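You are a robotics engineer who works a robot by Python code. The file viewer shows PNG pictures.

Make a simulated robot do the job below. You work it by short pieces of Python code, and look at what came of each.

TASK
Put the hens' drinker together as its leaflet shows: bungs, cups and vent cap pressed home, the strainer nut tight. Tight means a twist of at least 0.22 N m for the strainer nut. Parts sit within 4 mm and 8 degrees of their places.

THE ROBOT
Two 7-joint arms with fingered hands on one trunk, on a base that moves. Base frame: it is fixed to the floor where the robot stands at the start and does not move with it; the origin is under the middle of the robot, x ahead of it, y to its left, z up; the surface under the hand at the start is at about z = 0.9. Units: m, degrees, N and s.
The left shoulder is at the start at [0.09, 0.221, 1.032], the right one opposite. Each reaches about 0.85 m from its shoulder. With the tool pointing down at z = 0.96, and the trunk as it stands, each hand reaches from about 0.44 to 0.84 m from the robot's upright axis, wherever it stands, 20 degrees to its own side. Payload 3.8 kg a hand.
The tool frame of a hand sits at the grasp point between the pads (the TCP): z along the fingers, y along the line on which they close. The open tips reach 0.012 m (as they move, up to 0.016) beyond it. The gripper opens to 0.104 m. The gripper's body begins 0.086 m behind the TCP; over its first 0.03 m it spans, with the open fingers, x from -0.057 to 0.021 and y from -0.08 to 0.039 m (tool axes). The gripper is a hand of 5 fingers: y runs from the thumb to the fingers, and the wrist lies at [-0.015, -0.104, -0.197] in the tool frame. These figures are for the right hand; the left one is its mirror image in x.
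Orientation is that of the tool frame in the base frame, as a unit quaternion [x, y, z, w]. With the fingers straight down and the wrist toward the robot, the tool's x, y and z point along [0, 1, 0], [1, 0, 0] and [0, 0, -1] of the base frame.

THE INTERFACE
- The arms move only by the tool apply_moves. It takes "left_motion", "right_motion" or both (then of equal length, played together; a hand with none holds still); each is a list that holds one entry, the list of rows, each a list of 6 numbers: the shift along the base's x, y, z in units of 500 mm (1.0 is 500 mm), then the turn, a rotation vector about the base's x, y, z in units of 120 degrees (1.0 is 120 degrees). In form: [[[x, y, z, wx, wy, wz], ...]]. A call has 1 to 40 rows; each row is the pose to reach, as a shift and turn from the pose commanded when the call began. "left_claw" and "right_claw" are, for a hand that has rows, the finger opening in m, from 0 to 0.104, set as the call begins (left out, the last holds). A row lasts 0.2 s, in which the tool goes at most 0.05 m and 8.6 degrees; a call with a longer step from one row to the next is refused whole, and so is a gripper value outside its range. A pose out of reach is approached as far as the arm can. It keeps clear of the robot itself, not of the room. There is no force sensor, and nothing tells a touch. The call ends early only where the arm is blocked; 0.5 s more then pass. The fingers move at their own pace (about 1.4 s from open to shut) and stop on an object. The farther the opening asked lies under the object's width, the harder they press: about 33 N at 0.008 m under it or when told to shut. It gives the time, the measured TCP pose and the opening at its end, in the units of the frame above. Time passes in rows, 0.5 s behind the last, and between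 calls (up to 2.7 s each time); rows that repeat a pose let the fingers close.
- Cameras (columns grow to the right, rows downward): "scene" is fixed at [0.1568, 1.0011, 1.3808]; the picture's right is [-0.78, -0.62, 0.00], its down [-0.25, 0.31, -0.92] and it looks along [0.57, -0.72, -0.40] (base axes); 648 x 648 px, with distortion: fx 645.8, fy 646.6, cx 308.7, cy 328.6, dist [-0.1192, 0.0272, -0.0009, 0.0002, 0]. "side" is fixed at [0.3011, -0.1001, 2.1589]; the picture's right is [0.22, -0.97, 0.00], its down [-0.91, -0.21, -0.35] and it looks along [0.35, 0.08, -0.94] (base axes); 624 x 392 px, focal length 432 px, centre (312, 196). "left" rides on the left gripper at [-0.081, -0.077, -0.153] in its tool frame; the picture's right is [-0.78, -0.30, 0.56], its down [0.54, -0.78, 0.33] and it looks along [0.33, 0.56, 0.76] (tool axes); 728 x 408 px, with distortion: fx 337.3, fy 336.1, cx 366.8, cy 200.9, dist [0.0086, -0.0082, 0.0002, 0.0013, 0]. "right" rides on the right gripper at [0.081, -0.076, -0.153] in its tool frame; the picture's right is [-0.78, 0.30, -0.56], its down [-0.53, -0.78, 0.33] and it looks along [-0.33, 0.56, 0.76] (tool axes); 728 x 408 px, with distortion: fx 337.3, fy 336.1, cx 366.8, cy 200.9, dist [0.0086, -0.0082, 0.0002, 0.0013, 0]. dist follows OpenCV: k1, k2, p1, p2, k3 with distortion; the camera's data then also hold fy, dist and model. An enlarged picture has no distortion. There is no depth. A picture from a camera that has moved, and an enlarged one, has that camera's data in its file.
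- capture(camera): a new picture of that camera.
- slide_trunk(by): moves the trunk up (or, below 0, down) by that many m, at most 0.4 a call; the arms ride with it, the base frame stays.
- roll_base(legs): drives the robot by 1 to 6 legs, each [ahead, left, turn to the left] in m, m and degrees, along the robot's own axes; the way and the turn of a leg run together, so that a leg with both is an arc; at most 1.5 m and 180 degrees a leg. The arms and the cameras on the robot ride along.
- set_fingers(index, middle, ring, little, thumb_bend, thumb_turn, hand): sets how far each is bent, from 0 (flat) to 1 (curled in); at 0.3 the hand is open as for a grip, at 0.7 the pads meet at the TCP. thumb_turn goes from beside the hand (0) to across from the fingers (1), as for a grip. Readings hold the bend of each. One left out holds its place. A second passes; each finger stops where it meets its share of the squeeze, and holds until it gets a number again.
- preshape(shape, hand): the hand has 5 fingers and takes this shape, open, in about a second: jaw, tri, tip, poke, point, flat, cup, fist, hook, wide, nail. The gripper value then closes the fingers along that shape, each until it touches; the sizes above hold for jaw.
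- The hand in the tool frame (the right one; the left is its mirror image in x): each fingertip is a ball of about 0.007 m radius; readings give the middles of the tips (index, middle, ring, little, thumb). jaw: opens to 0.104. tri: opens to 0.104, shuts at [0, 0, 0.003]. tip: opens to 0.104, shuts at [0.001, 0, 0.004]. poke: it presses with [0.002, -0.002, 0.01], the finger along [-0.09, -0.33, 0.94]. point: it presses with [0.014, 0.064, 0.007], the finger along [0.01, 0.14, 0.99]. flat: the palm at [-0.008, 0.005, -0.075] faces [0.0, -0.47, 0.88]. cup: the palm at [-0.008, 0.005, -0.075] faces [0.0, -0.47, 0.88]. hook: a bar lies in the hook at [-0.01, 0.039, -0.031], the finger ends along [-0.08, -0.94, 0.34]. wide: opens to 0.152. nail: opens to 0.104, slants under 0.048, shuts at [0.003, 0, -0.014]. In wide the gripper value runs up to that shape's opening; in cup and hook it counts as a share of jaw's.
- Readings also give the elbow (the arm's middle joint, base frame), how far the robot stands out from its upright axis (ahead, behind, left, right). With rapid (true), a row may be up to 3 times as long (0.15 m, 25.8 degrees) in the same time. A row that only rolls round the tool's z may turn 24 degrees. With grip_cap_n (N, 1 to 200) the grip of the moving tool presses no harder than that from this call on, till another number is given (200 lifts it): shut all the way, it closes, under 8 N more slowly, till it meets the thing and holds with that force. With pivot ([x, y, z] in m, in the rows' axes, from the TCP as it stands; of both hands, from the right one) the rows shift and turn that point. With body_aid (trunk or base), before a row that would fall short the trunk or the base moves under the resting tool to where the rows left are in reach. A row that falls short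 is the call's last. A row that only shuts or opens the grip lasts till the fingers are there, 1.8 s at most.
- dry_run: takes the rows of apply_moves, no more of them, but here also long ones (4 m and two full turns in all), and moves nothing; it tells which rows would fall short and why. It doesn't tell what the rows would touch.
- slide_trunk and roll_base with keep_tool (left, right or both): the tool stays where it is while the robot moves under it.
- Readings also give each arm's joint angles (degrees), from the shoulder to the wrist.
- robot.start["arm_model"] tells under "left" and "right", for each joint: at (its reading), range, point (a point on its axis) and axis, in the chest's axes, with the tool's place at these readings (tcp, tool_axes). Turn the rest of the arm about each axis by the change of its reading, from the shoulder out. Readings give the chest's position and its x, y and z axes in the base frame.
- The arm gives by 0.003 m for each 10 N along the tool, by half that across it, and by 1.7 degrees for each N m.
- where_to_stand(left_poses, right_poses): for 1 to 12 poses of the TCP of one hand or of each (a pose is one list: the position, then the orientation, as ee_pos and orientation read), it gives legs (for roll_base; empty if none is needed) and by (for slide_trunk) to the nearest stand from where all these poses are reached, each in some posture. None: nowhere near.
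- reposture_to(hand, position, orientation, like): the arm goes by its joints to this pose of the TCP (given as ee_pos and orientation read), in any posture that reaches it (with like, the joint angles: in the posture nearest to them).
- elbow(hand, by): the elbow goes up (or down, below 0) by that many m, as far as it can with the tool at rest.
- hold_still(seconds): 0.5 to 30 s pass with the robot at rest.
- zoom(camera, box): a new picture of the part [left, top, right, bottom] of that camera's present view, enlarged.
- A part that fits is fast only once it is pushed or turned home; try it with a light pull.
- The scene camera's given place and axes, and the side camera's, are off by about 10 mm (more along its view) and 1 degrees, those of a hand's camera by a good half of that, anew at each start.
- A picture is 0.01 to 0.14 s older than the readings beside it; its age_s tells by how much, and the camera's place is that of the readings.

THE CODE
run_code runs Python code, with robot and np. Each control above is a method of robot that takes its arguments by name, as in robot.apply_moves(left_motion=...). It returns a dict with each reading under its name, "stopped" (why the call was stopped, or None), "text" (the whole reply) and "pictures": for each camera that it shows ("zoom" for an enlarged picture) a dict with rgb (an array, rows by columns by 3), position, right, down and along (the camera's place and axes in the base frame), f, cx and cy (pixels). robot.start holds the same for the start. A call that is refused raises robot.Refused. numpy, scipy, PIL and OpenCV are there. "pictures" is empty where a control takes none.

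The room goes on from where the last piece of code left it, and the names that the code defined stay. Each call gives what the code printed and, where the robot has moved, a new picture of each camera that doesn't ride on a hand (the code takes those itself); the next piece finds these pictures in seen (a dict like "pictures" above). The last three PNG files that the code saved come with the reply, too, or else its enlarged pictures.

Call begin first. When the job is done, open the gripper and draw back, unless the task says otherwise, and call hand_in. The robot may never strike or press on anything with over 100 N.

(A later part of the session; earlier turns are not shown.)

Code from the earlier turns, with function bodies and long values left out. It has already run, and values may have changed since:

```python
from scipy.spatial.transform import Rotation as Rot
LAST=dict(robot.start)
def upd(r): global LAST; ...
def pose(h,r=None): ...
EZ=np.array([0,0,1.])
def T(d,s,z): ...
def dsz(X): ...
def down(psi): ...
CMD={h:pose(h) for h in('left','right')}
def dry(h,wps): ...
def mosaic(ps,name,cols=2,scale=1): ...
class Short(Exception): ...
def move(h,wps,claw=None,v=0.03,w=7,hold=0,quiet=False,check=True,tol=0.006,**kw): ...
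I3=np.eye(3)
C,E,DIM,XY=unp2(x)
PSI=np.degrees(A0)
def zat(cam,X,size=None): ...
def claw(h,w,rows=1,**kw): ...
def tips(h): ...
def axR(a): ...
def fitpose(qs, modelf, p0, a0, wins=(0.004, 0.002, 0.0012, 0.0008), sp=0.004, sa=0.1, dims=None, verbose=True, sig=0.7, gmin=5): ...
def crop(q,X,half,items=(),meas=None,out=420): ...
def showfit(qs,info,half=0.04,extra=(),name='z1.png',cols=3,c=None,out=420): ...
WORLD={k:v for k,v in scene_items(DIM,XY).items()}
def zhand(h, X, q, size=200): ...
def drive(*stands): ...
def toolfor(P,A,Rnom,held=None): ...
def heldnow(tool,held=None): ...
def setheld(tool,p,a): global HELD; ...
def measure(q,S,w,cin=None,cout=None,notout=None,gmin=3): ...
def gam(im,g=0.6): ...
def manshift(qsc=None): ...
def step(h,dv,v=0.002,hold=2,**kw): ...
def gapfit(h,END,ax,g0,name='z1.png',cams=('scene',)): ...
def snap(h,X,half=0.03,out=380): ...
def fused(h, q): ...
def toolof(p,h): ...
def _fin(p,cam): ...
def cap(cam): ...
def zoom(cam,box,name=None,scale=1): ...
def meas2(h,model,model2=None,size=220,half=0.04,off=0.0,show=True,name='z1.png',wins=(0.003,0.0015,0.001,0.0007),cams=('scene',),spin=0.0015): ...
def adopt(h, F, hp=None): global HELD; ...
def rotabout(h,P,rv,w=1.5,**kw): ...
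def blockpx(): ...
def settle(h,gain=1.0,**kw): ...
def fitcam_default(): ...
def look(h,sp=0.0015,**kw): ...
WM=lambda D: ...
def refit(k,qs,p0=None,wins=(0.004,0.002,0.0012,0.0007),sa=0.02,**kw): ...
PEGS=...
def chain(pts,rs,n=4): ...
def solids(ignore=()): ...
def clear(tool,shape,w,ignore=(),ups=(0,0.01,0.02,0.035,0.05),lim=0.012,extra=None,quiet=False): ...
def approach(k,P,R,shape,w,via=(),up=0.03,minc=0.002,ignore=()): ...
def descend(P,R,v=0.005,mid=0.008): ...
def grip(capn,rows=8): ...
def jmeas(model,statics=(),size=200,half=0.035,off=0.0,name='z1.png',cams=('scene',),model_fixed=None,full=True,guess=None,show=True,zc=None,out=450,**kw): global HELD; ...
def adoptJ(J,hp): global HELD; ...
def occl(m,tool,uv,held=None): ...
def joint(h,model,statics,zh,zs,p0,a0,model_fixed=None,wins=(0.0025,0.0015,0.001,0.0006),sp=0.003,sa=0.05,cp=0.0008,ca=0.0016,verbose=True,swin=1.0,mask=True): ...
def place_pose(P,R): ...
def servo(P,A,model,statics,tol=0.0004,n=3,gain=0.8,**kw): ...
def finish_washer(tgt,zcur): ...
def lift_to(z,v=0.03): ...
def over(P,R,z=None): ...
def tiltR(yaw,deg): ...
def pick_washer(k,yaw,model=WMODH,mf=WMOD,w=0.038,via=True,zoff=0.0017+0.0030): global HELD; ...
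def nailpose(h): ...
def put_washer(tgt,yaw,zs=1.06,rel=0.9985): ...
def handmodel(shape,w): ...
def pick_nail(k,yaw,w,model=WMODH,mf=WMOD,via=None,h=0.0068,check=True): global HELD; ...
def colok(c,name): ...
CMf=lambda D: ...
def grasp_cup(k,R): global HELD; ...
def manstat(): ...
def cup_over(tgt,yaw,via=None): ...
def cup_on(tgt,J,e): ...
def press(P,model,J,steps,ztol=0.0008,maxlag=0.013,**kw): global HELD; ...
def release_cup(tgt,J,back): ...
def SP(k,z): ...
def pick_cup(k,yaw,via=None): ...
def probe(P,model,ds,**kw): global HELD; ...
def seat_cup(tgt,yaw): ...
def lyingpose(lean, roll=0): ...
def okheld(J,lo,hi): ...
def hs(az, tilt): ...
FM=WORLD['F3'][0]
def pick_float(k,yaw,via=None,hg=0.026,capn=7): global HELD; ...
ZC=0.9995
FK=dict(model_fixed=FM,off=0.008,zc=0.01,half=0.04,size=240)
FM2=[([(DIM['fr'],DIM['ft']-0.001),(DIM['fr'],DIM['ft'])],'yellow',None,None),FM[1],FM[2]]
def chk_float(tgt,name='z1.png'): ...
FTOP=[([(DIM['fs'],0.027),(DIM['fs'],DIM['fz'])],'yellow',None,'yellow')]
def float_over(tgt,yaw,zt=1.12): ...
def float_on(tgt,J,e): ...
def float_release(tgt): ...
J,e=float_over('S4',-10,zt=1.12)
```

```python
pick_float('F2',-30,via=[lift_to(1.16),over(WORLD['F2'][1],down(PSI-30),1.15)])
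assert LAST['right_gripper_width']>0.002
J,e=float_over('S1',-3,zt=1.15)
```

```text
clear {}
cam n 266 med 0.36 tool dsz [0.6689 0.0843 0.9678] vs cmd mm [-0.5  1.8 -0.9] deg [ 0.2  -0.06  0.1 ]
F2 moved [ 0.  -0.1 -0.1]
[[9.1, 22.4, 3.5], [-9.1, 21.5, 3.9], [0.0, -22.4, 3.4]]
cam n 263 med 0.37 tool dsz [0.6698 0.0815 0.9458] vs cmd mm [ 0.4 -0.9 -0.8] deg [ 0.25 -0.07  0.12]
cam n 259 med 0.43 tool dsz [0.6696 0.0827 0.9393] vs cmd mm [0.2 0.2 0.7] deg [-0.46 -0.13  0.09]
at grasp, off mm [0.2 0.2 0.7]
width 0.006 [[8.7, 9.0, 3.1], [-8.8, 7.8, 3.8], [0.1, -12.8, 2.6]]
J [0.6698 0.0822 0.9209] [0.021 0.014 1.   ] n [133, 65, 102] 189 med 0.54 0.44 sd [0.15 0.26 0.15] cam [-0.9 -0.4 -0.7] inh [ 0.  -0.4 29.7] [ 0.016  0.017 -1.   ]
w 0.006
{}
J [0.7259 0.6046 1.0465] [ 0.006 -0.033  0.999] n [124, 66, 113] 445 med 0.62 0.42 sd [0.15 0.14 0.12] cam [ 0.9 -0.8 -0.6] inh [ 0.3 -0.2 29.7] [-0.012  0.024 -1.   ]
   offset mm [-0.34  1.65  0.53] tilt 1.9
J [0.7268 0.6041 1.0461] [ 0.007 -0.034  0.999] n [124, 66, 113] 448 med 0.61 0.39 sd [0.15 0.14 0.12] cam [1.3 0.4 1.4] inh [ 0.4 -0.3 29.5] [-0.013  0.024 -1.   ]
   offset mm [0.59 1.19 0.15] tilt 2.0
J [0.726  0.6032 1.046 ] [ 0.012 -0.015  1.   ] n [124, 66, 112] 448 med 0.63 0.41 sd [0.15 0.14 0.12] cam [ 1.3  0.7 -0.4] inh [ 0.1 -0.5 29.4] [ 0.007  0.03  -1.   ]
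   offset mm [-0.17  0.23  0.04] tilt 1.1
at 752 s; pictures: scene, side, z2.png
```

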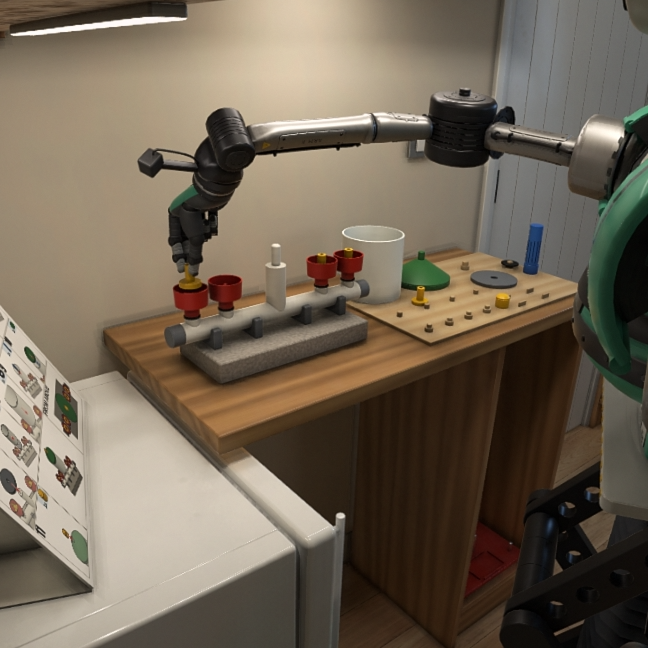

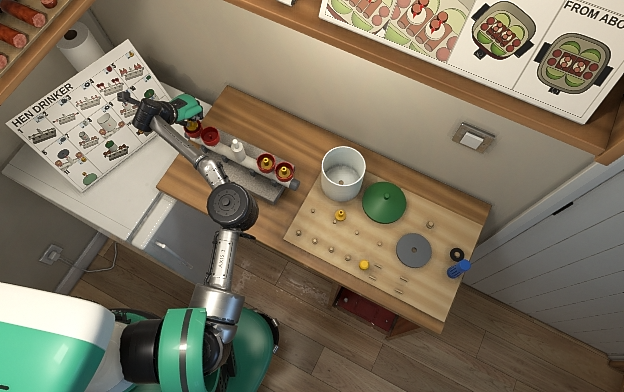

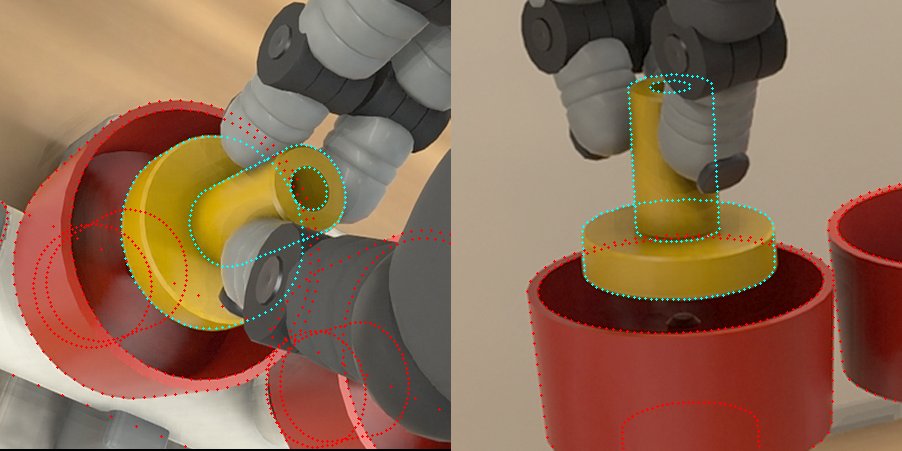

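```python
float_on('S1',J,e);float_release('S1')
```

```text
lag [-0.3337 -1.2569 -0.0639] pred [-0.4391 -1.1337 30.9362]
fit dsz [0.7257 0.6032 1.0306] axis [ 0.0089 -0.0581  0.9983] n [72, 37] med 0.85 sd mm [0.61 0.49 0.22] deg [0.6 1.1] {}
float rel. cup mm [-0.4611  0.322  31.0988]
fit dsz [0.7266 0.6026 1.0182] axis [0.0044 0.0048 1.    ] n [71, 69] med 0.63 sd mm [0.4  0.38 0.1 ] deg [0.6 0.8] {}
float rel. cup mm [ 0.4515 -0.304  18.7125]
at 762 s; pictures: scene, side, z3.png, z1.png
```

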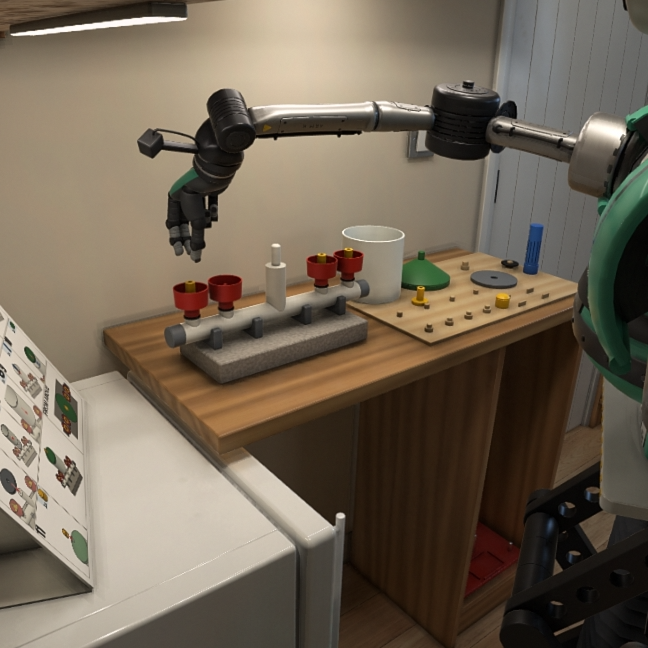

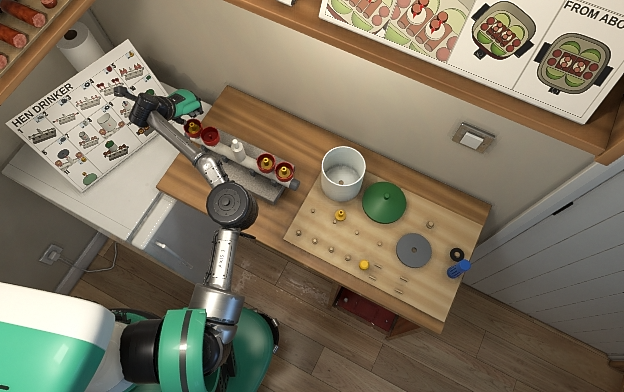

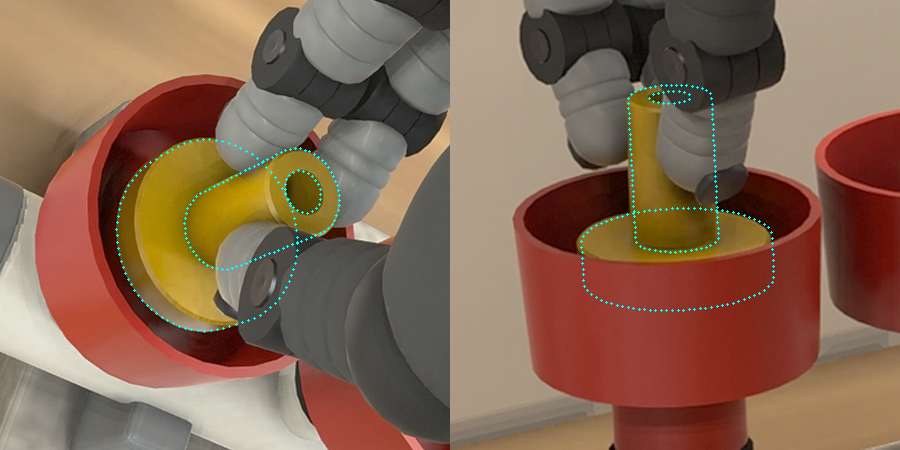

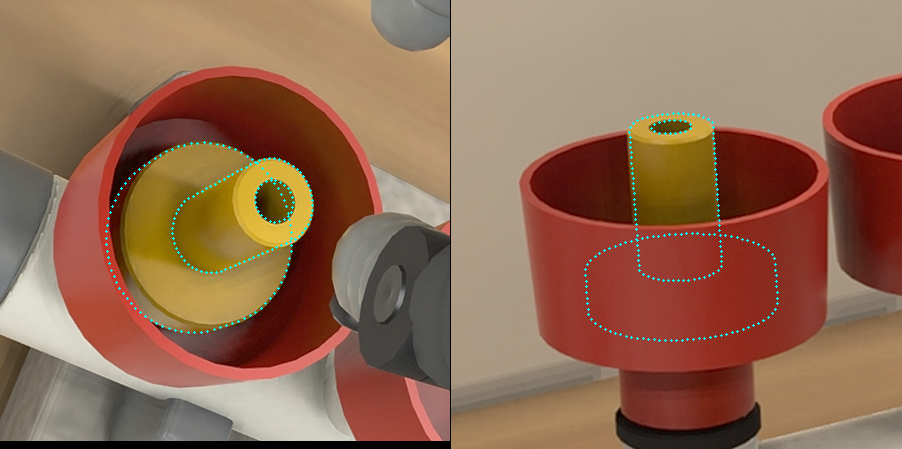

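```python
print(handmodel('tri',0.03).keys())
pick_float('F1',-42,via=[lift_to(1.16),over(WORLD['F1'][1],down(PSI-42),1.15)])
assert LAST['right_gripper_width']>0.002
J,e=float_over('S2',-3,zt=1.15)
```

```text
dict_keys(['index', 'middle', 'ring', 'little', 'thumb', 'palm', 'cam'])
clear {'peg0': (8.6, 'thumb')}
cam n 198 med 0.47 tool dsz [0.721  0.0985 0.9688] vs cmd mm [ 0.2 -1.6  0.1] deg [-0.13  0.35  0.01]
F1 moved [ 0.  -0.  -0.1]
[[8.7, 22.4, 4.1], [-9.5, 22.1, 3.8], [-1.4, -21.6, 3.6]]
cam n 175 med 0.49 tool dsz [0.7199 0.1006 0.9473] vs cmd mm [-1.   0.7  0.7] deg [0.31 0.07 0.  ]
cam n 180 med 0.43 tool dsz [0.7211 0.1003 0.9388] vs cmd mm [0.2 0.4 0.1] deg [ 0.01 -0.29 -0.01]
at grasp, off mm [0.2 0.4 0.1]
width 0.0051 [[8.9, 7.7, 3.2], [-8.9, 8.0, 4.0], [-0.3, -11.7, 3.0]]
J [0.7208 0.0993 0.9213] [ 0.032 -0.     1.   ] n [129, 66, 89] 75 med 0.61 0.51 sd [0.19 0.34 0.17] cam [0.7 0.6 0.4] inh [-0.7 -0.2 29. ] [ 0.023  0.03  -0.999]
w 0.0051
{}
J [0.727  0.5432 1.0467] [0.007 0.006 1.   ] n [126, 67, 111] 577 med 0.67 0.4 sd [0.15 0.15 0.12] cam [1.2 0.1 0.2] inh [-0.3 -0.5 28.4] [ 0.027  0.036 -0.999]
   offset mm [0.82 0.38 0.66] tilt 0.5
J [0.7271 0.5433 1.0463] [0.006 0.005 1.   ] n [126, 67, 105] 575 med 0.65 0.41 sd [0.15 0.15 0.12] cam [ 1.1 -0.   0.2] inh [-0.3 -0.5 28.4] [ 0.026  0.035 -0.999]
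   offset mm [0.91 0.46 0.29] tilt 0.5
J [0.7266 0.5429 1.0457] [0.005 0.006 1.   ] n [125, 66, 112] 566 med 0.68 0.41 sd [0.14 0.15 0.12] cam [ 1.9  1.4 -0.2] inh [-0.2 -0.6 28.2] [ 0.027  0.034 -0.999]
   offset mm [ 0.44  0.01 -0.26] tilt 0.5
at 789 s; pictures: scene, side, z2.png
```

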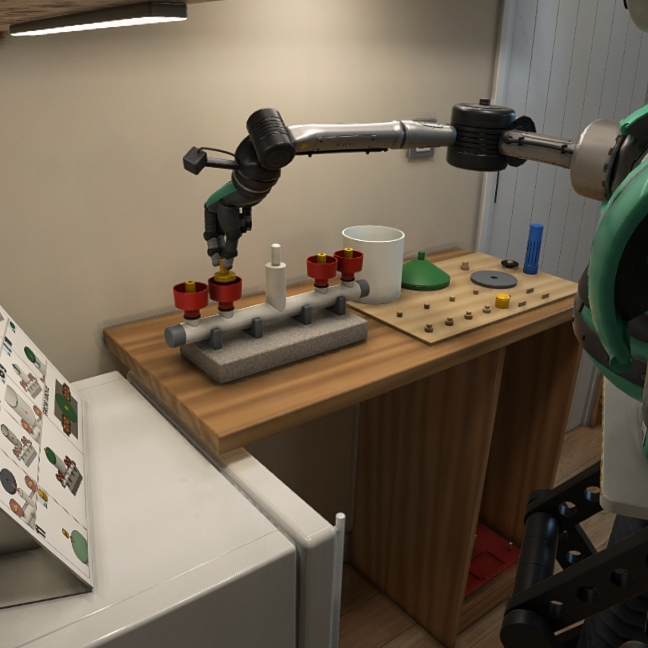

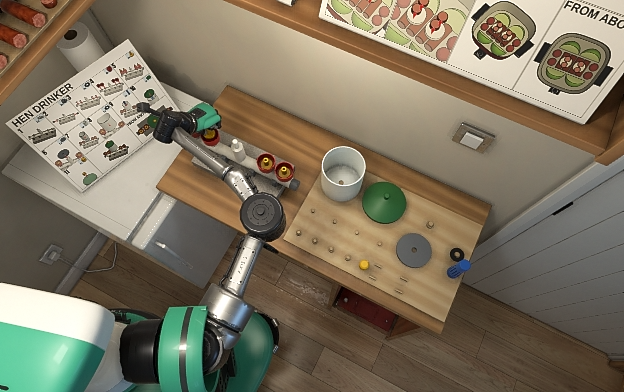

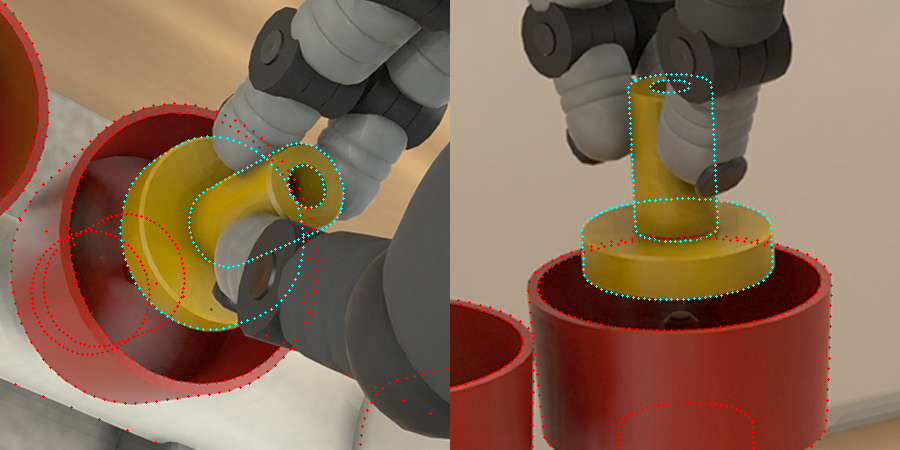

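```python
float_on('S2',J,e);float_release('S2')
```

```text
lag [-0.7383 -0.2356  0.4948] pred [-0.524  -0.1954 31.4952]
fit dsz [0.7262 0.5433 1.0304] axis [ 0.0005 -0.0205  0.9998] n [73, 37] med 0.73 sd mm [0.52 0.48 0.19] deg [0.6 0.9] {}
float rel. cup mm [-0.039   0.4367 30.8831]
fit dsz [0.7258 0.5428 1.0183] axis [ 0.0036 -0.0007  1.    ] n [73, 57] med 0.46 sd mm [0.41 0.41 0.11] deg [0.7 0.8] {}
float rel. cup mm [-0.3499 -0.003  18.795 ]
at 800 s; pictures: scene, side, z3.png, z1.png
```

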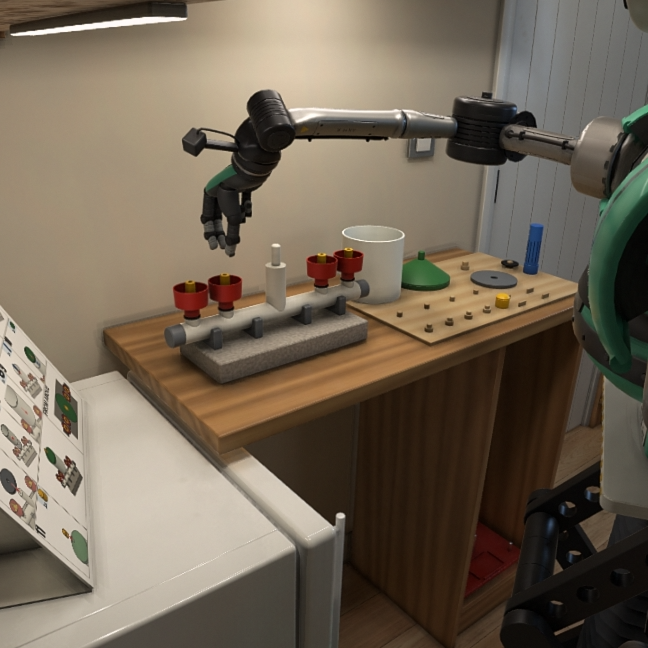

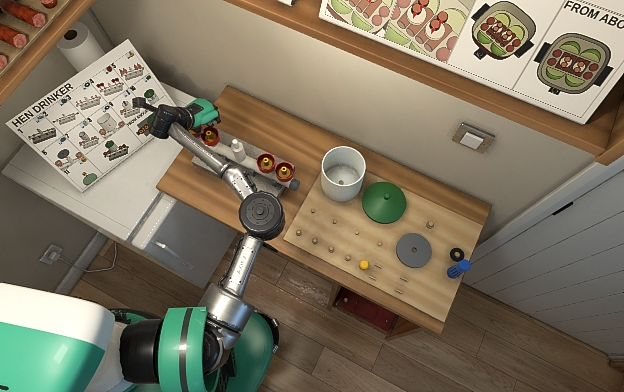

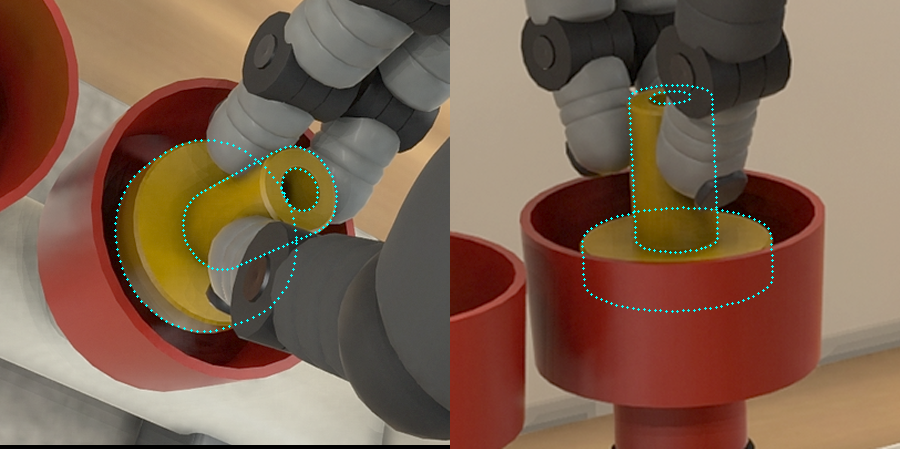

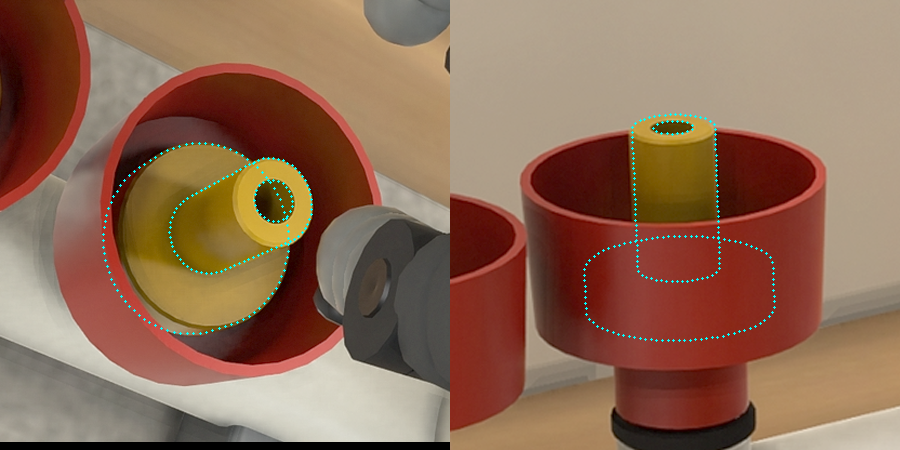

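```python
print(dsz(WORLD['D'][1]),dsz(WORLD['W5'][1]),[(dsz(p).round(3).tolist(),r,h) for p,r,h in PEGS])
move('right',[lift_to(1.17),(T(0.68,0.55,1.18),down(PSI+35))],v=0.03,hold=2)
upd(robot.preshape(shape='wide',hand='right'))
ims=[]
for w in (0.152,0.125,0.104):
    claw('right',w,rows=5,grip_cap_n=10);print(w,LAST['right_gripper_width'],LAST['right_bend'],(tips('right')*1000).round(1).tolist())
    ims.append(gam(zat('scene',pose('right')[0]+0.05*EZ,260)['rgb'],0.6))
mosaic(ims,'a.png',cols=3)
```

```text
[ 0.7235 -0.1407  0.9091] [ 0.7686 -0.2585  0.9173] [([0.694, 0.107, 0.919], 0.006, 0.011), ([0.693, 0.032, 0.919], 0.006, 0.011), ([0.821, -0.154, 0.924], 0.01, 0.016), ([0.691, 0.187, 0.919], 0.006, 0.011), ([0.69, -0.041, 0.919], 0.006, 0.011), ([0.612, 0.187, 0.92], 0.0085, 0.0135), ([0.612, 0.132, 0.92], 0.0085, 0.0135), ([0.612, 0.077, 0.92], 0.0085, 0.0135), ([0.612, 0.022, 0.92], 0.0085, 0.0135)]
right dsz [0.6778 0.5505 1.1808] err mm [-2.   1.   0.8] deg [0.16 0.03 0.24] w 0.0237 q [102.0, 38.8, -82.0, 88.3, -109.1, 77.4, -134.8]
0.152 0.1518 [0.15, 0.16, 0.13, 0.0, 0.0, 1.0] [[6.4, 82.6, -14.1], [-11.3, 82.7, -13.5], [-27.5, 83.3, -16.9], [-45.5, 78.6, -37.6], [-0.2, -82.9, -14.8]]
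0.125 0.1244 [0.25, 0.25, 0.23, 0.16, 0.0, 1.0] [[6.3, 69.2, -3.1], [-11.9, 69.5, -2.2], [-27.4, 69.8, -5.7], [-43.3, 66.8, -27.0], [0.2, -70.8, -4.2]]
0.104 0.0977 [0.31, 0.3, 0.3, 0.31, 0.36, 0.97] [[6.3, 59.5, 1.6], [-11.3, 58.4, 3.9], [-27.4, 59.9, -0.2], [-43.9, 57.0, -19.1], [0.3, -59.3, 1.2]]
at 812 s; pictures: scene, side, a.png
```

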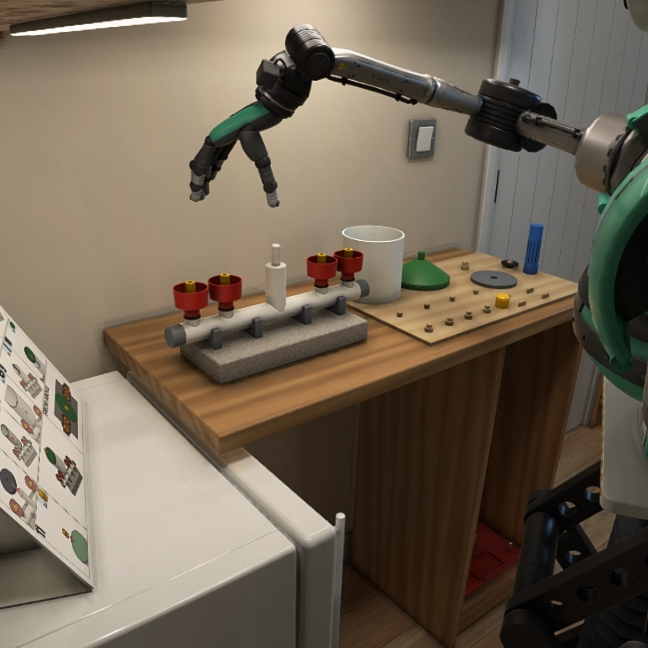

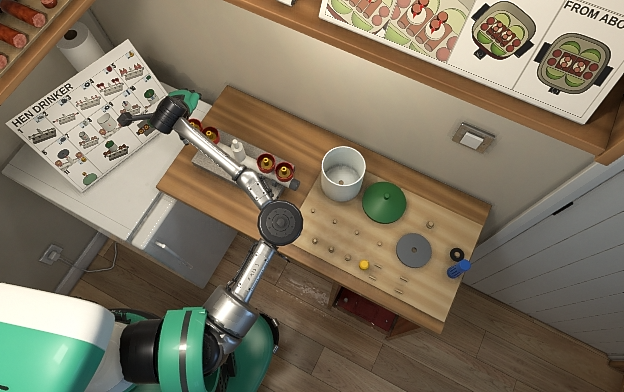

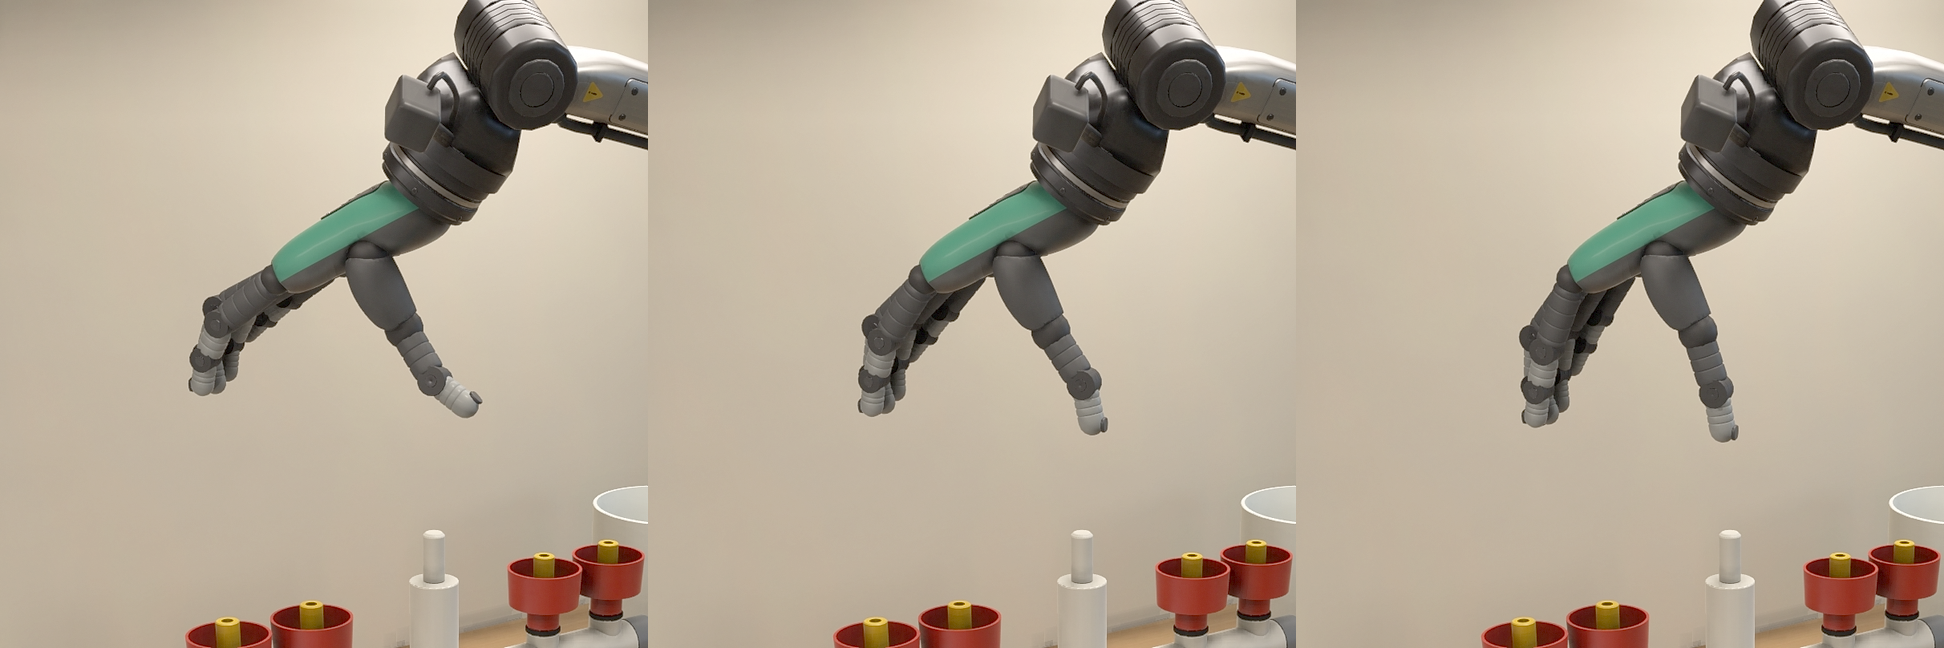

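```python
upd(robot.preshape(shape='tri',hand='right'));print(LAST['right_bend'],(tips('right')*1000).round(1).tolist())
ims=[]
for a,b in((0.26,0.2),(0.22,0.1),(0.2,0.0)):
    upd(robot.set_fingers(index=a,middle=a,thumb_bend=b,hand='right'));print(a,b,LAST['right_gripper_width'],LAST['right_bend'],(tips('right')*1000).round(1).tolist())
    ims.append(gam(zat('scene',pose('right')[0]+0.05*EZ,220)['rgb'],0.6))
mosaic(ims,'a.png',cols=3)
```

```text
[0.31, 0.3, 0.93, 0.93, 0.36, 0.97] [[7.9, 59.4, 3.1], [-9.2, 58.4, 4.4], [-25.7, -6.4, -51.3], [-36.1, -9.0, -57.1], [0.3, -59.3, 1.2]]
0.26 0.2 0.1153 [0.27, 0.26, 0.94, 0.96, 0.26, 0.97] [[6.2, 63.0, 1.1], [-11.6, 66.8, 3.0], [-24.1, -6.6, -54.5], [-36.9, -7.8, -61.6], [-1.2, -67.0, -1.0]]
0.22 0.1 0.125 [0.23, 0.22, 0.94, 0.96, 0.17, 0.97] [[7.1, 67.3, -1.1], [-10.8, 72.1, 2.2], [-24.1, -6.6, -54.5], [-36.9, -7.8, -61.6], [-0.8, -71.9, -4.0]]
0.2 0.0 0.1363 [0.2, 0.2, 0.94, 0.96, 0.02, 0.97] [[8.1, 72.7, -4.6], [-11.3, 76.2, -0.8], [-24.1, -6.6, -54.5], [-36.9, -7.8, -61.6], [-2.8, -78.3, -6.8]]
at 819 s; pictures: scene, side, a.png
```

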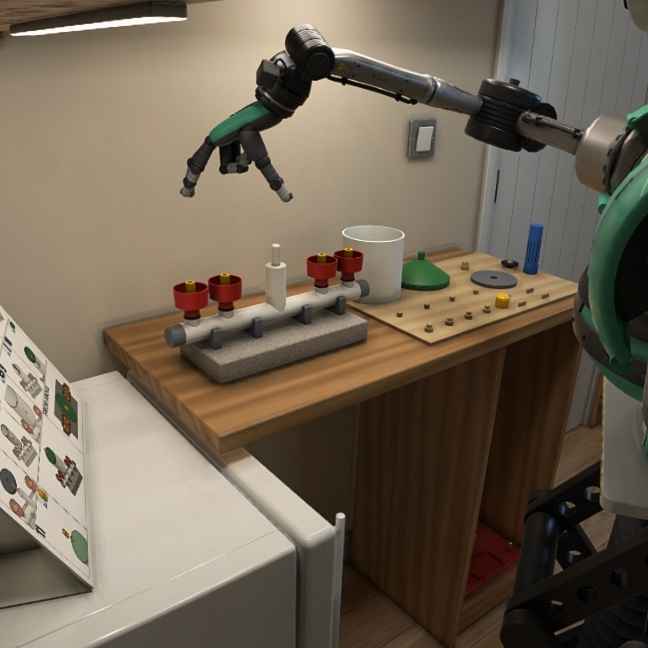

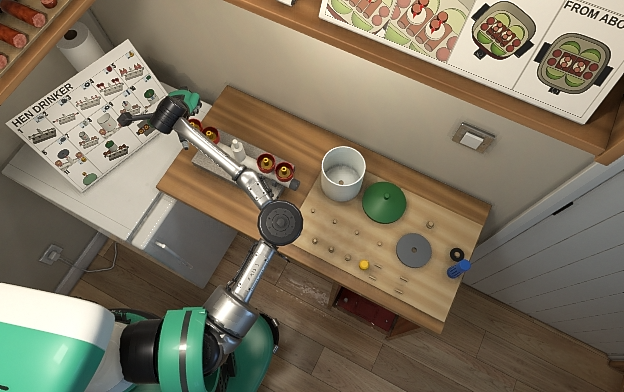

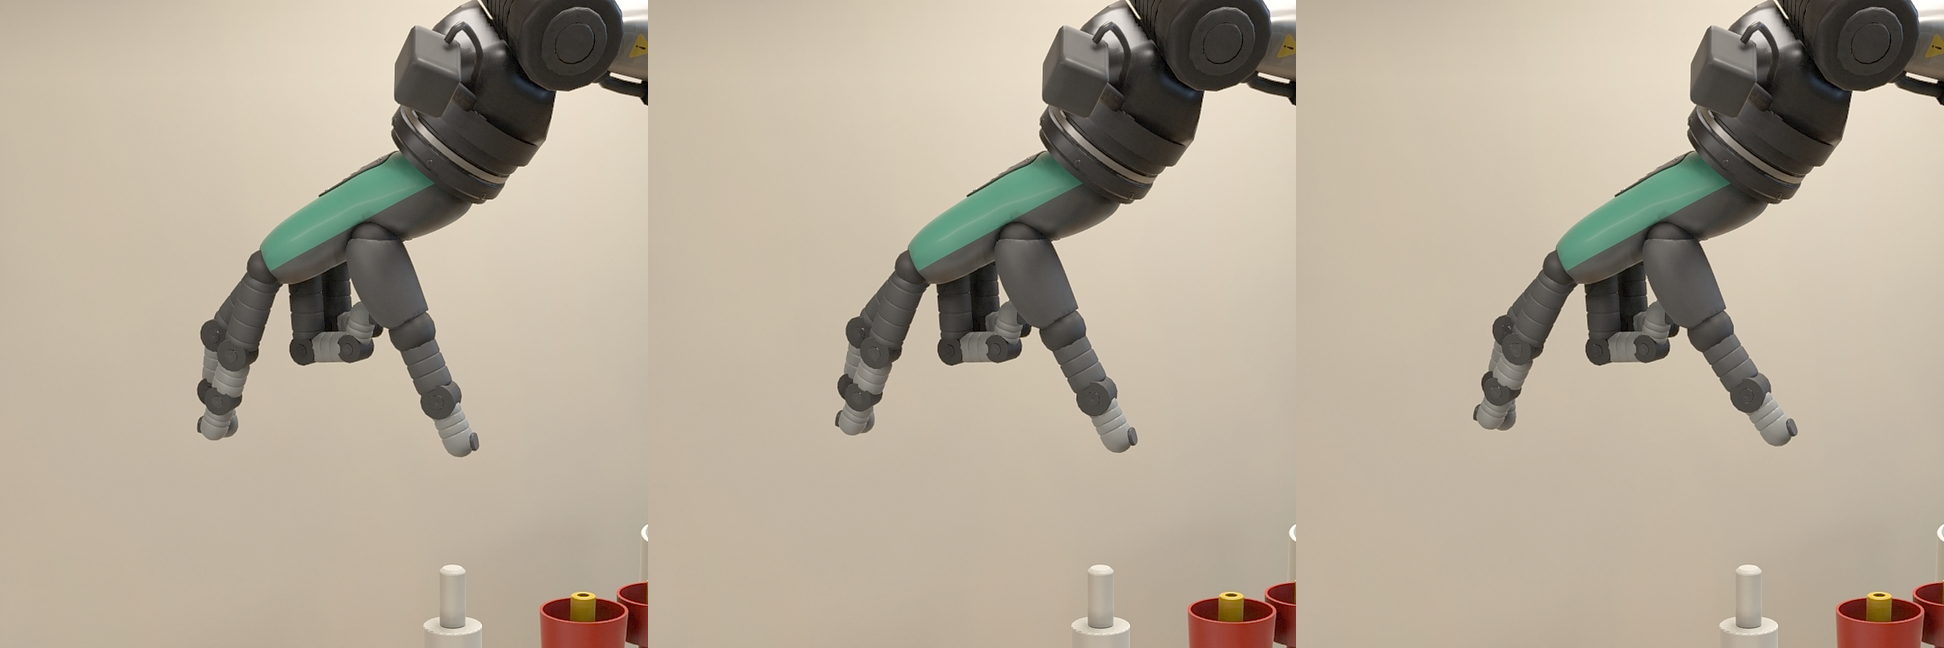

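```python
move('right',[(T(0.62,0.38,1.19),down(PSI-5))],v=0.03,hold=1)
drive((0.12,0.24,20))
RP=WORLD['R'][1];print(dsz(RP),WORLD['R'][0])
RC=np.r_[RP[:2],0]
for yaw in(5,-10,-25):
    R=down(PSI+yaw);P=WORLD['D'][1]+0.009*EZ
    print(yaw,dry('right',[over(P,R,1.15),(P,R),over(P,R,1.15),over(RC,R,1.15),over(RC,R,1.06)])[:150].replace('\n',' | '),clear((P,R),'tri',0.12,['D'],lim=0.03))
    P=WORLD['T'][1]+0.10*EZ
    print('  tank',dry('right',[over(P,R,1.15),(P,R),over(P,R,1.22),over(RC,R,1.22),over(RC,R,1.15)])[:150].replace('\n',' | '))
```

```text
right dsz [0.6176 0.3792 1.192 ] err mm [-2.6 -0.1  2. ] deg [-0.12 -0.23  0.34] w 0.1363 q [106.9, 61.0, -81.1, 119.7, -111.6, 105.3, -94.5]
base d,s [0.1186 0.2368] rel 19.9 right [0.6303 0.1634 1.1921] left [0.1433 0.6332 0.6219]
[0.7262 0.4468 0.    ] [([(np.float64(0.007431088486730117), np.float64(1.0507117021962449)), (np.float64(0.007431088486730117), np.float64(1.0830060894930877)), (np.float64(0.005431088486730117), np.float64(1.0850060894930877))], None, None, None), ([(np.float64(0.017050283825242485), np.float64(1.0507117021962449)), (np.float64(0.017050283825242485), 0.9907)], None, None, None)]
5 every row is in reach | right fingertips at the last pose, as now bent (base frame): [[0.89, 0.237, 1.064], [0.889, 0.218, 1.06], [0.805, 0.219, 1.114], {'peg2': (14.5, 'middle')}
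  tank every row is in reach | right fingertips at the last pose, as now bent (base frame): [[0.89, 0.237, 1.154], [0.889, 0.218, 1.15], [0.805, 0.219, 1.204],
-10 every row is in reach | right fingertips at the last pose, as now bent (base frame): [[0.886, 0.219, 1.064], [0.88, 0.2, 1.06], [0.799, 0.223, 1.114], [ {'peg2': (14.5, 'index')}
  tank every row is in reach | right fingertips at the last pose, as now bent (base frame): [[0.886, 0.219, 1.154], [0.88, 0.2, 1.15], [0.799, 0.223, 1.204], [
-25 every row is in reach | right fingertips at the last pose, as now bent (base frame): [[0.877, 0.201, 1.064], [0.867, 0.185, 1.06], [0.795, 0.228, 1.114] {'peg2': (16.8, 'index')}
  tank every row is in reach | right fingertips at the last pose, as now bent (base frame): [[0.877, 0.201, 1.154], [0.867, 0.185, 1.15], [0.795, 0.228, 1.204]
at 823 s; pictures: scene, side
```

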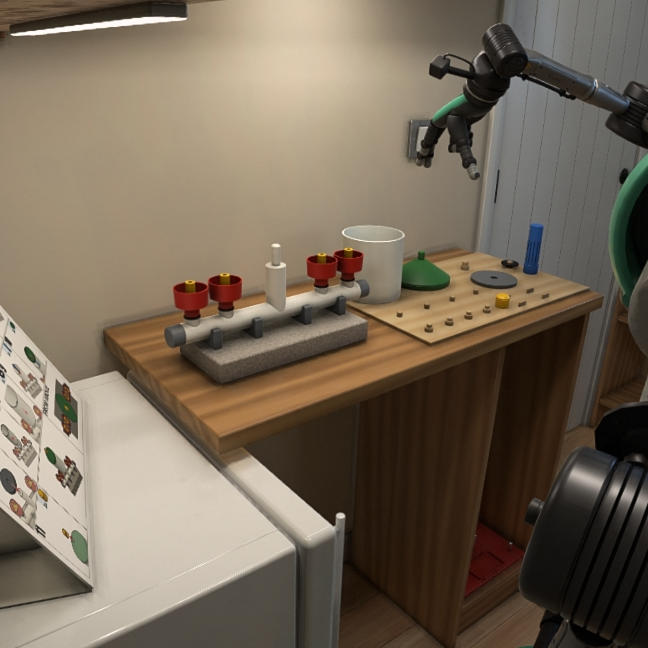

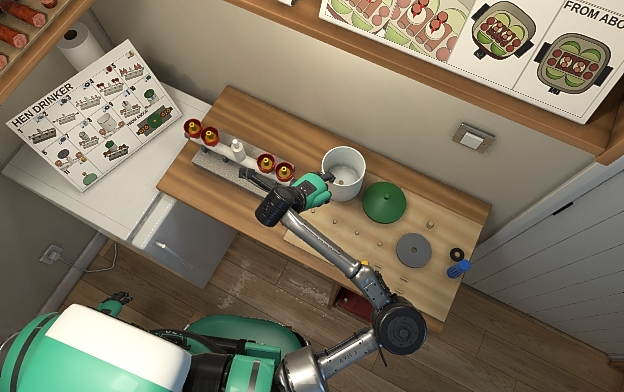

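```python
upd(robot.set_fingers(index=0.245,middle=0.26,thumb_bend=0.2,hand='right'));print((tips('right')*1000).round(1).tolist())
R=down(PSI-5)*Rot.from_rotvec([np.radians(0.8),0,0])
print('thumb, index heights',[(R.apply(v)[2]*1000).round(1) for v in([0,-0.059,0.0016],[0,0.059,0.0035])])
P=WORLD['D'][1]+0.010*EZ
move('right',[over(P,R,1.12),(P+0.06*EZ,R)],v=0.03,hold=1)
move('right',(P+0.03*EZ,R),v=0.008,hold=3,quiet=True);q=settle('right')
qs=[zhand('right',WORLD['D'][1],q,330),zat('scene',WORLD['D'][1])]
F=refit('D',qs,sp=np.array([0.002,0.002,0.0002]),sa=0.003,wins=(0.002,0.001,0.0006))
showfit(qs,F[2],0.08,out=600);print((tips('right')*1000).round(1).tolist())
```

```text
[[6.7, 65.7, -0.6], [-11.3, 66.3, 3.1], [-24.1, -6.6, -54.5], [-36.9, -7.8, -61.6], [-1.3, -68.0, -1.9]]
thumb, index heights [np.float64(-0.8), np.float64(-4.3)]
right dsz [ 0.7217 -0.1415  0.9787] err mm [-2.  -0.3 -0.4] deg [ 0.12  0.08 -0.01] w 0.1191 q [81.6, 97.1, -91.1, 98.8, -111.9, 46.7, -142.8]
cam n 162 med 0.44 tool dsz [ 0.723  -0.1414  0.948 ] vs cmd mm [-0.6 -0.6 -1. ] deg [-0.02  0.18  0.03]
fit dsz [ 0.7235 -0.1411  0.909 ] axis [ 0.0008 -0.0008  1.    ] n [119, 121] med 0.42 sd mm [0.06 0.07 0.07] deg [0.1 0.1] {}
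D moved [-0.1 -0.3 -0.1]
[[6.7, 65.7, -0.6], [-11.1, 66.5, 3.0], [-24.1, -6.6, -54.5], [-36.9, -7.8, -61.6], [-1.3, -68.0, -1.9]]
at 829 s; pictures: scene, side, z1.png
```

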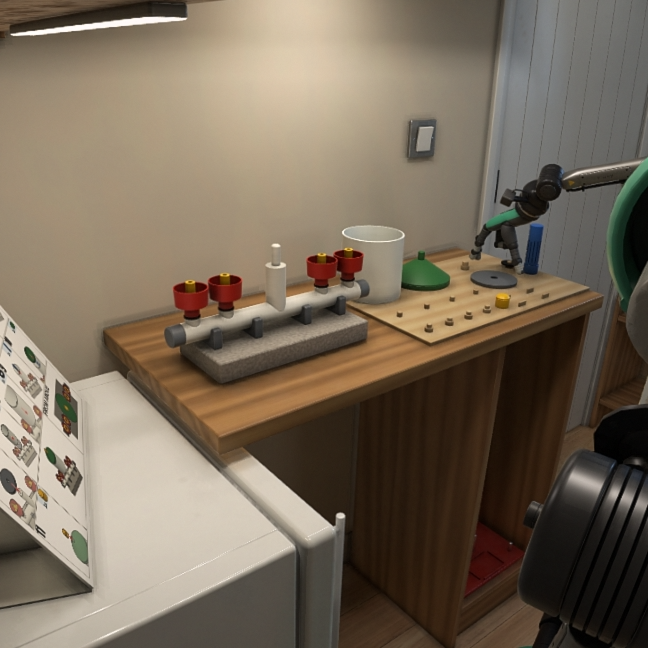

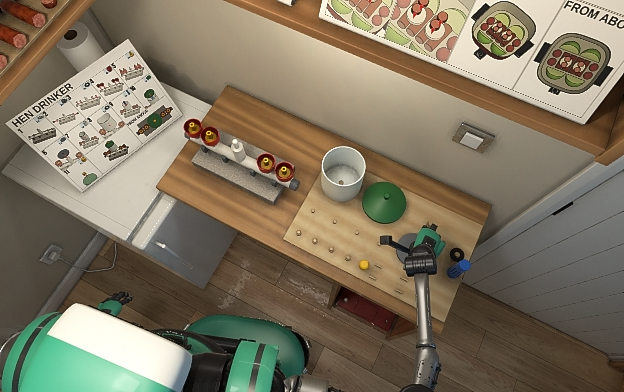

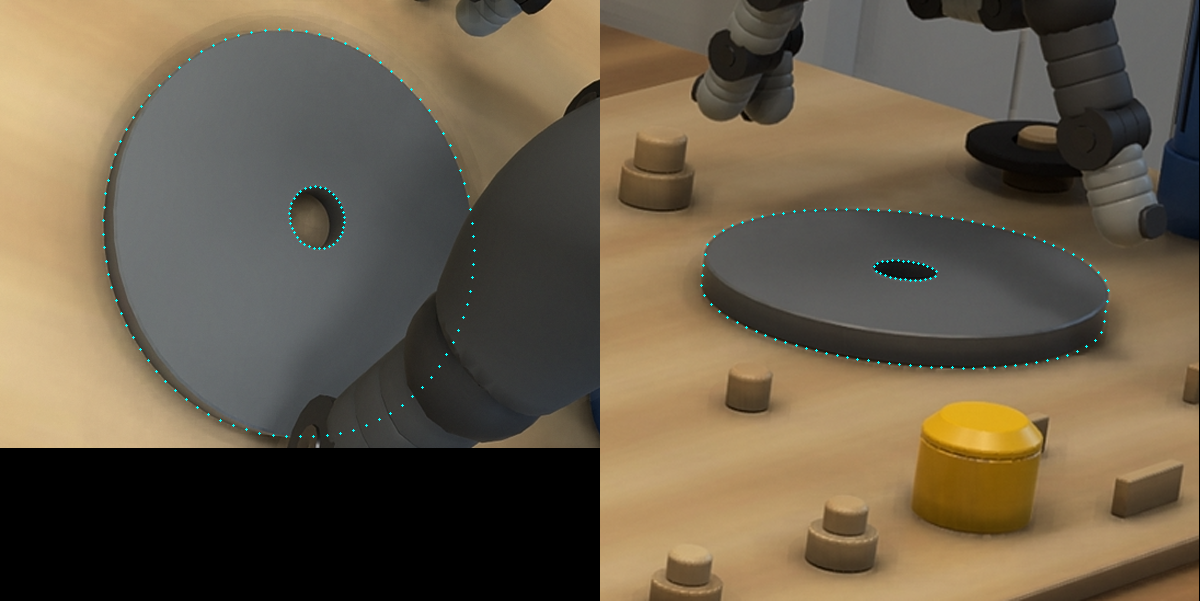

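```python
RD=down(PSI-5)*Rot.from_rotvec([np.radians(-0.9),np.radians(-2.5),0])
print('thumb, index, middle heights',[(RD.apply(v)[2]*1000).round(1) for v in([0,-0.059,0.0016],[0.0085,0.059,0.003],[-0.0085,0.059,0.004])])
P=WORLD['D'][1]+0.0108*EZ
move('right',(P+0.018*EZ,RD),v=0.004,w=2,hold=3,quiet=True);q=settle('right')
q=descend(P,RD,mid=0.006)
claw('right',0.104,rows=3,grip_cap_n=10);print(LAST['right_gripper_width'],(tips('right')[[0,1,4]]*1000).round(1).tolist())
step('right',-0.0025*EZ,v=0.001,hold=3,quiet=True);q=look('right')
print((tips('right')[[0,1,4]]*1000).round(1).tolist())
mosaic([gam(crop(z,WORLD['D'][1],0.08,[],None,900),0.7) for z in [zat('scene',WORLD['D'][1])]],'z1.png',cols=1)
```

```text
thumb, index, middle heights [np.float64(-2.5), np.float64(-2.4), np.float64(-2.7)]
cam n 149 med 0.29 tool dsz [ 0.7232 -0.1408  0.9371] vs cmd mm [-0.3  0.3 -0.7] deg [ 0.32 -0.07  0.06]
cam n 147 med 0.31 tool dsz [ 0.7234 -0.1415  0.9265] vs cmd mm [-0.1 -0.4  0.8] deg [-0.06 -0.43  0.05]
cam n 151 med 0.33 tool dsz [ 0.7234 -0.1419  0.9204] vs cmd mm [-0.1 -0.8  0.6] deg [-0.2   0.3  -0.01]
at grasp, off mm [-0.1 -0.8  0.6]
0.0985 [[7.9, 58.8, 3.5], [-8.8, 59.3, 4.2], [0.5, -59.3, 1.0]]
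cam n 133 med 0.94 tool dsz [ 0.7233 -0.142   0.9175] vs cmd mm [-0.2 -1.   0.2] deg [-0.09  0.12 -0.1 ]
[[7.9, 58.8, 3.5], [-8.8, 59.3, 4.2], [-1.2, -58.9, 1.2]]
at 836 s; pictures: scene, side, z1.png
```

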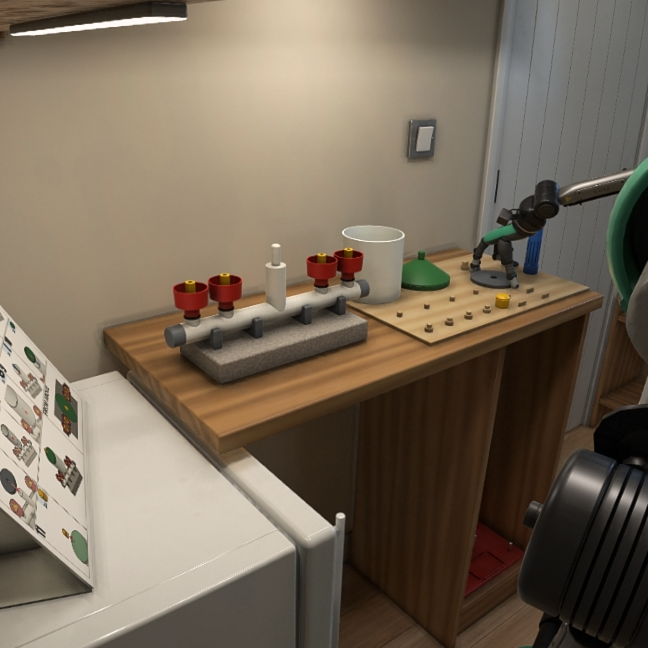

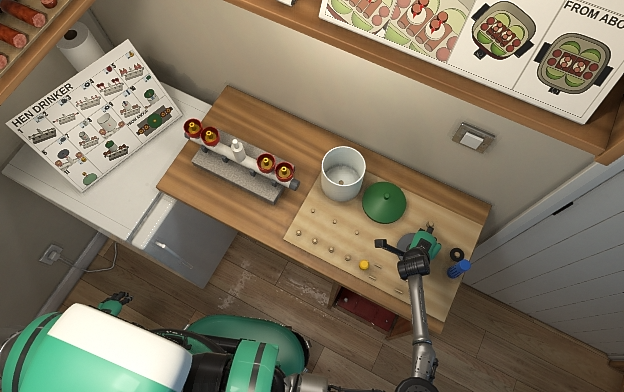

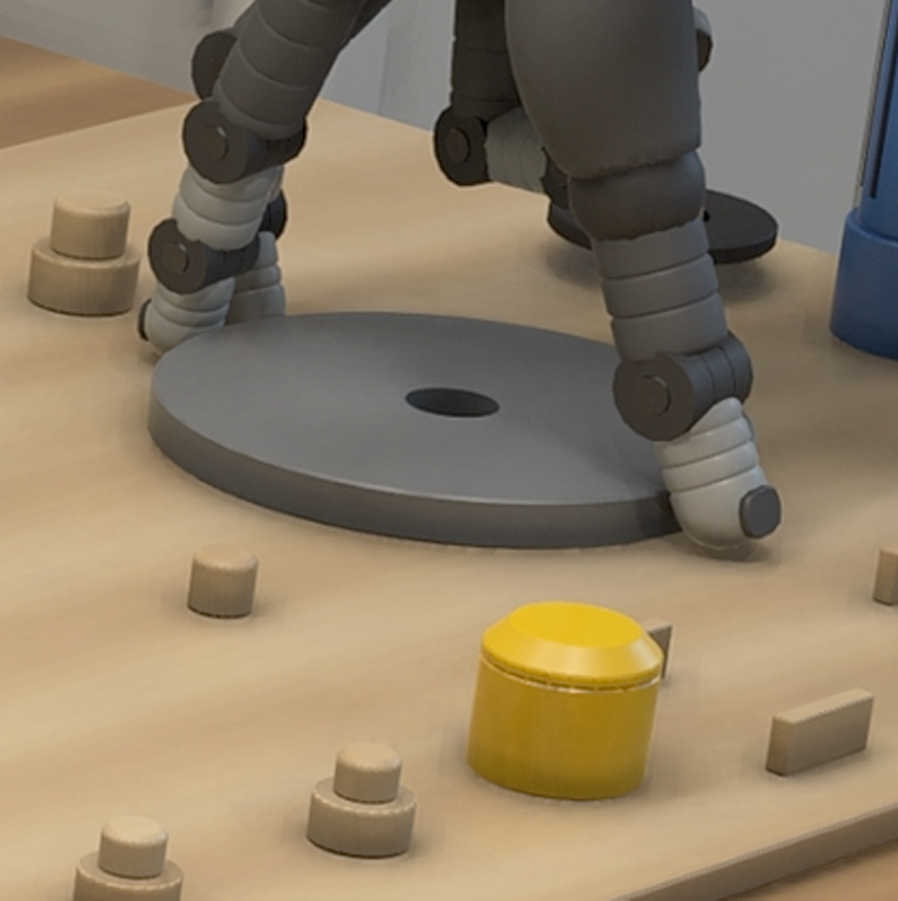

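```python
DM=WORLD['D'][0]
grip(10,rows=6)
Dp=WORLD.pop('D')[1]
setheld(q['tool'],Dp,EZ)
step('right',0.009*EZ,v=0.0015,hold=3,quiet=True)
DK=dict(model_fixed=DM,off=0.004,zc=0.004,half=0.08,size=400,out=600)
J,hp=jmeas(DM,sa=0.05,name='z1.png',wins=(0.004,0.002,0.001,0.0006),**DK);HELD=hp
upd(robot.hold_still(seconds=4));print(LAST['right_gripper_width'],(tips('right')[[0,1,4]]*1000).round(1).tolist())
J,hp=jmeas(DM,sa=0.05,name='z2.png',wins=(0.004,0.002,0.001,0.0006),**DK)
```

```text
width 0.0925 [[8.8, 54.2, 3.0], [-8.8, 53.7, 4.1], [0.0, -57.1, 1.3]]
in hand mm [ 1.4 -0.   8.5] [-0.045  0.014 -0.999]
J [ 0.7236 -0.1402  0.9177] [ 0.002 -0.027  1.   ] n [98, 77, 84] 39 med 0.4 0.37 sd [0.2  0.39 0.16] cam [ 0.1  0.6 -0.1] inh [ 2.5 -0.5  8.9] [-0.074  0.016 -0.997]
0.0915 [[9.7, 54.7, 3.1], [-6.9, 54.0, 4.8], [0.4, -57.7, 1.6]]
J [ 0.7233 -0.1402  0.9178] [ 0.001 -0.013  1.   ] n [99, 73, 85] 40 med 0.41 0.29 sd [0.2  0.38 0.16] cam [-0.   0.7 -0.2] inh [ 2.3 -0.8  8.7] [-0.06   0.014 -0.998]
at 844 s; pictures: scene, side, z1.png, z2.png
```

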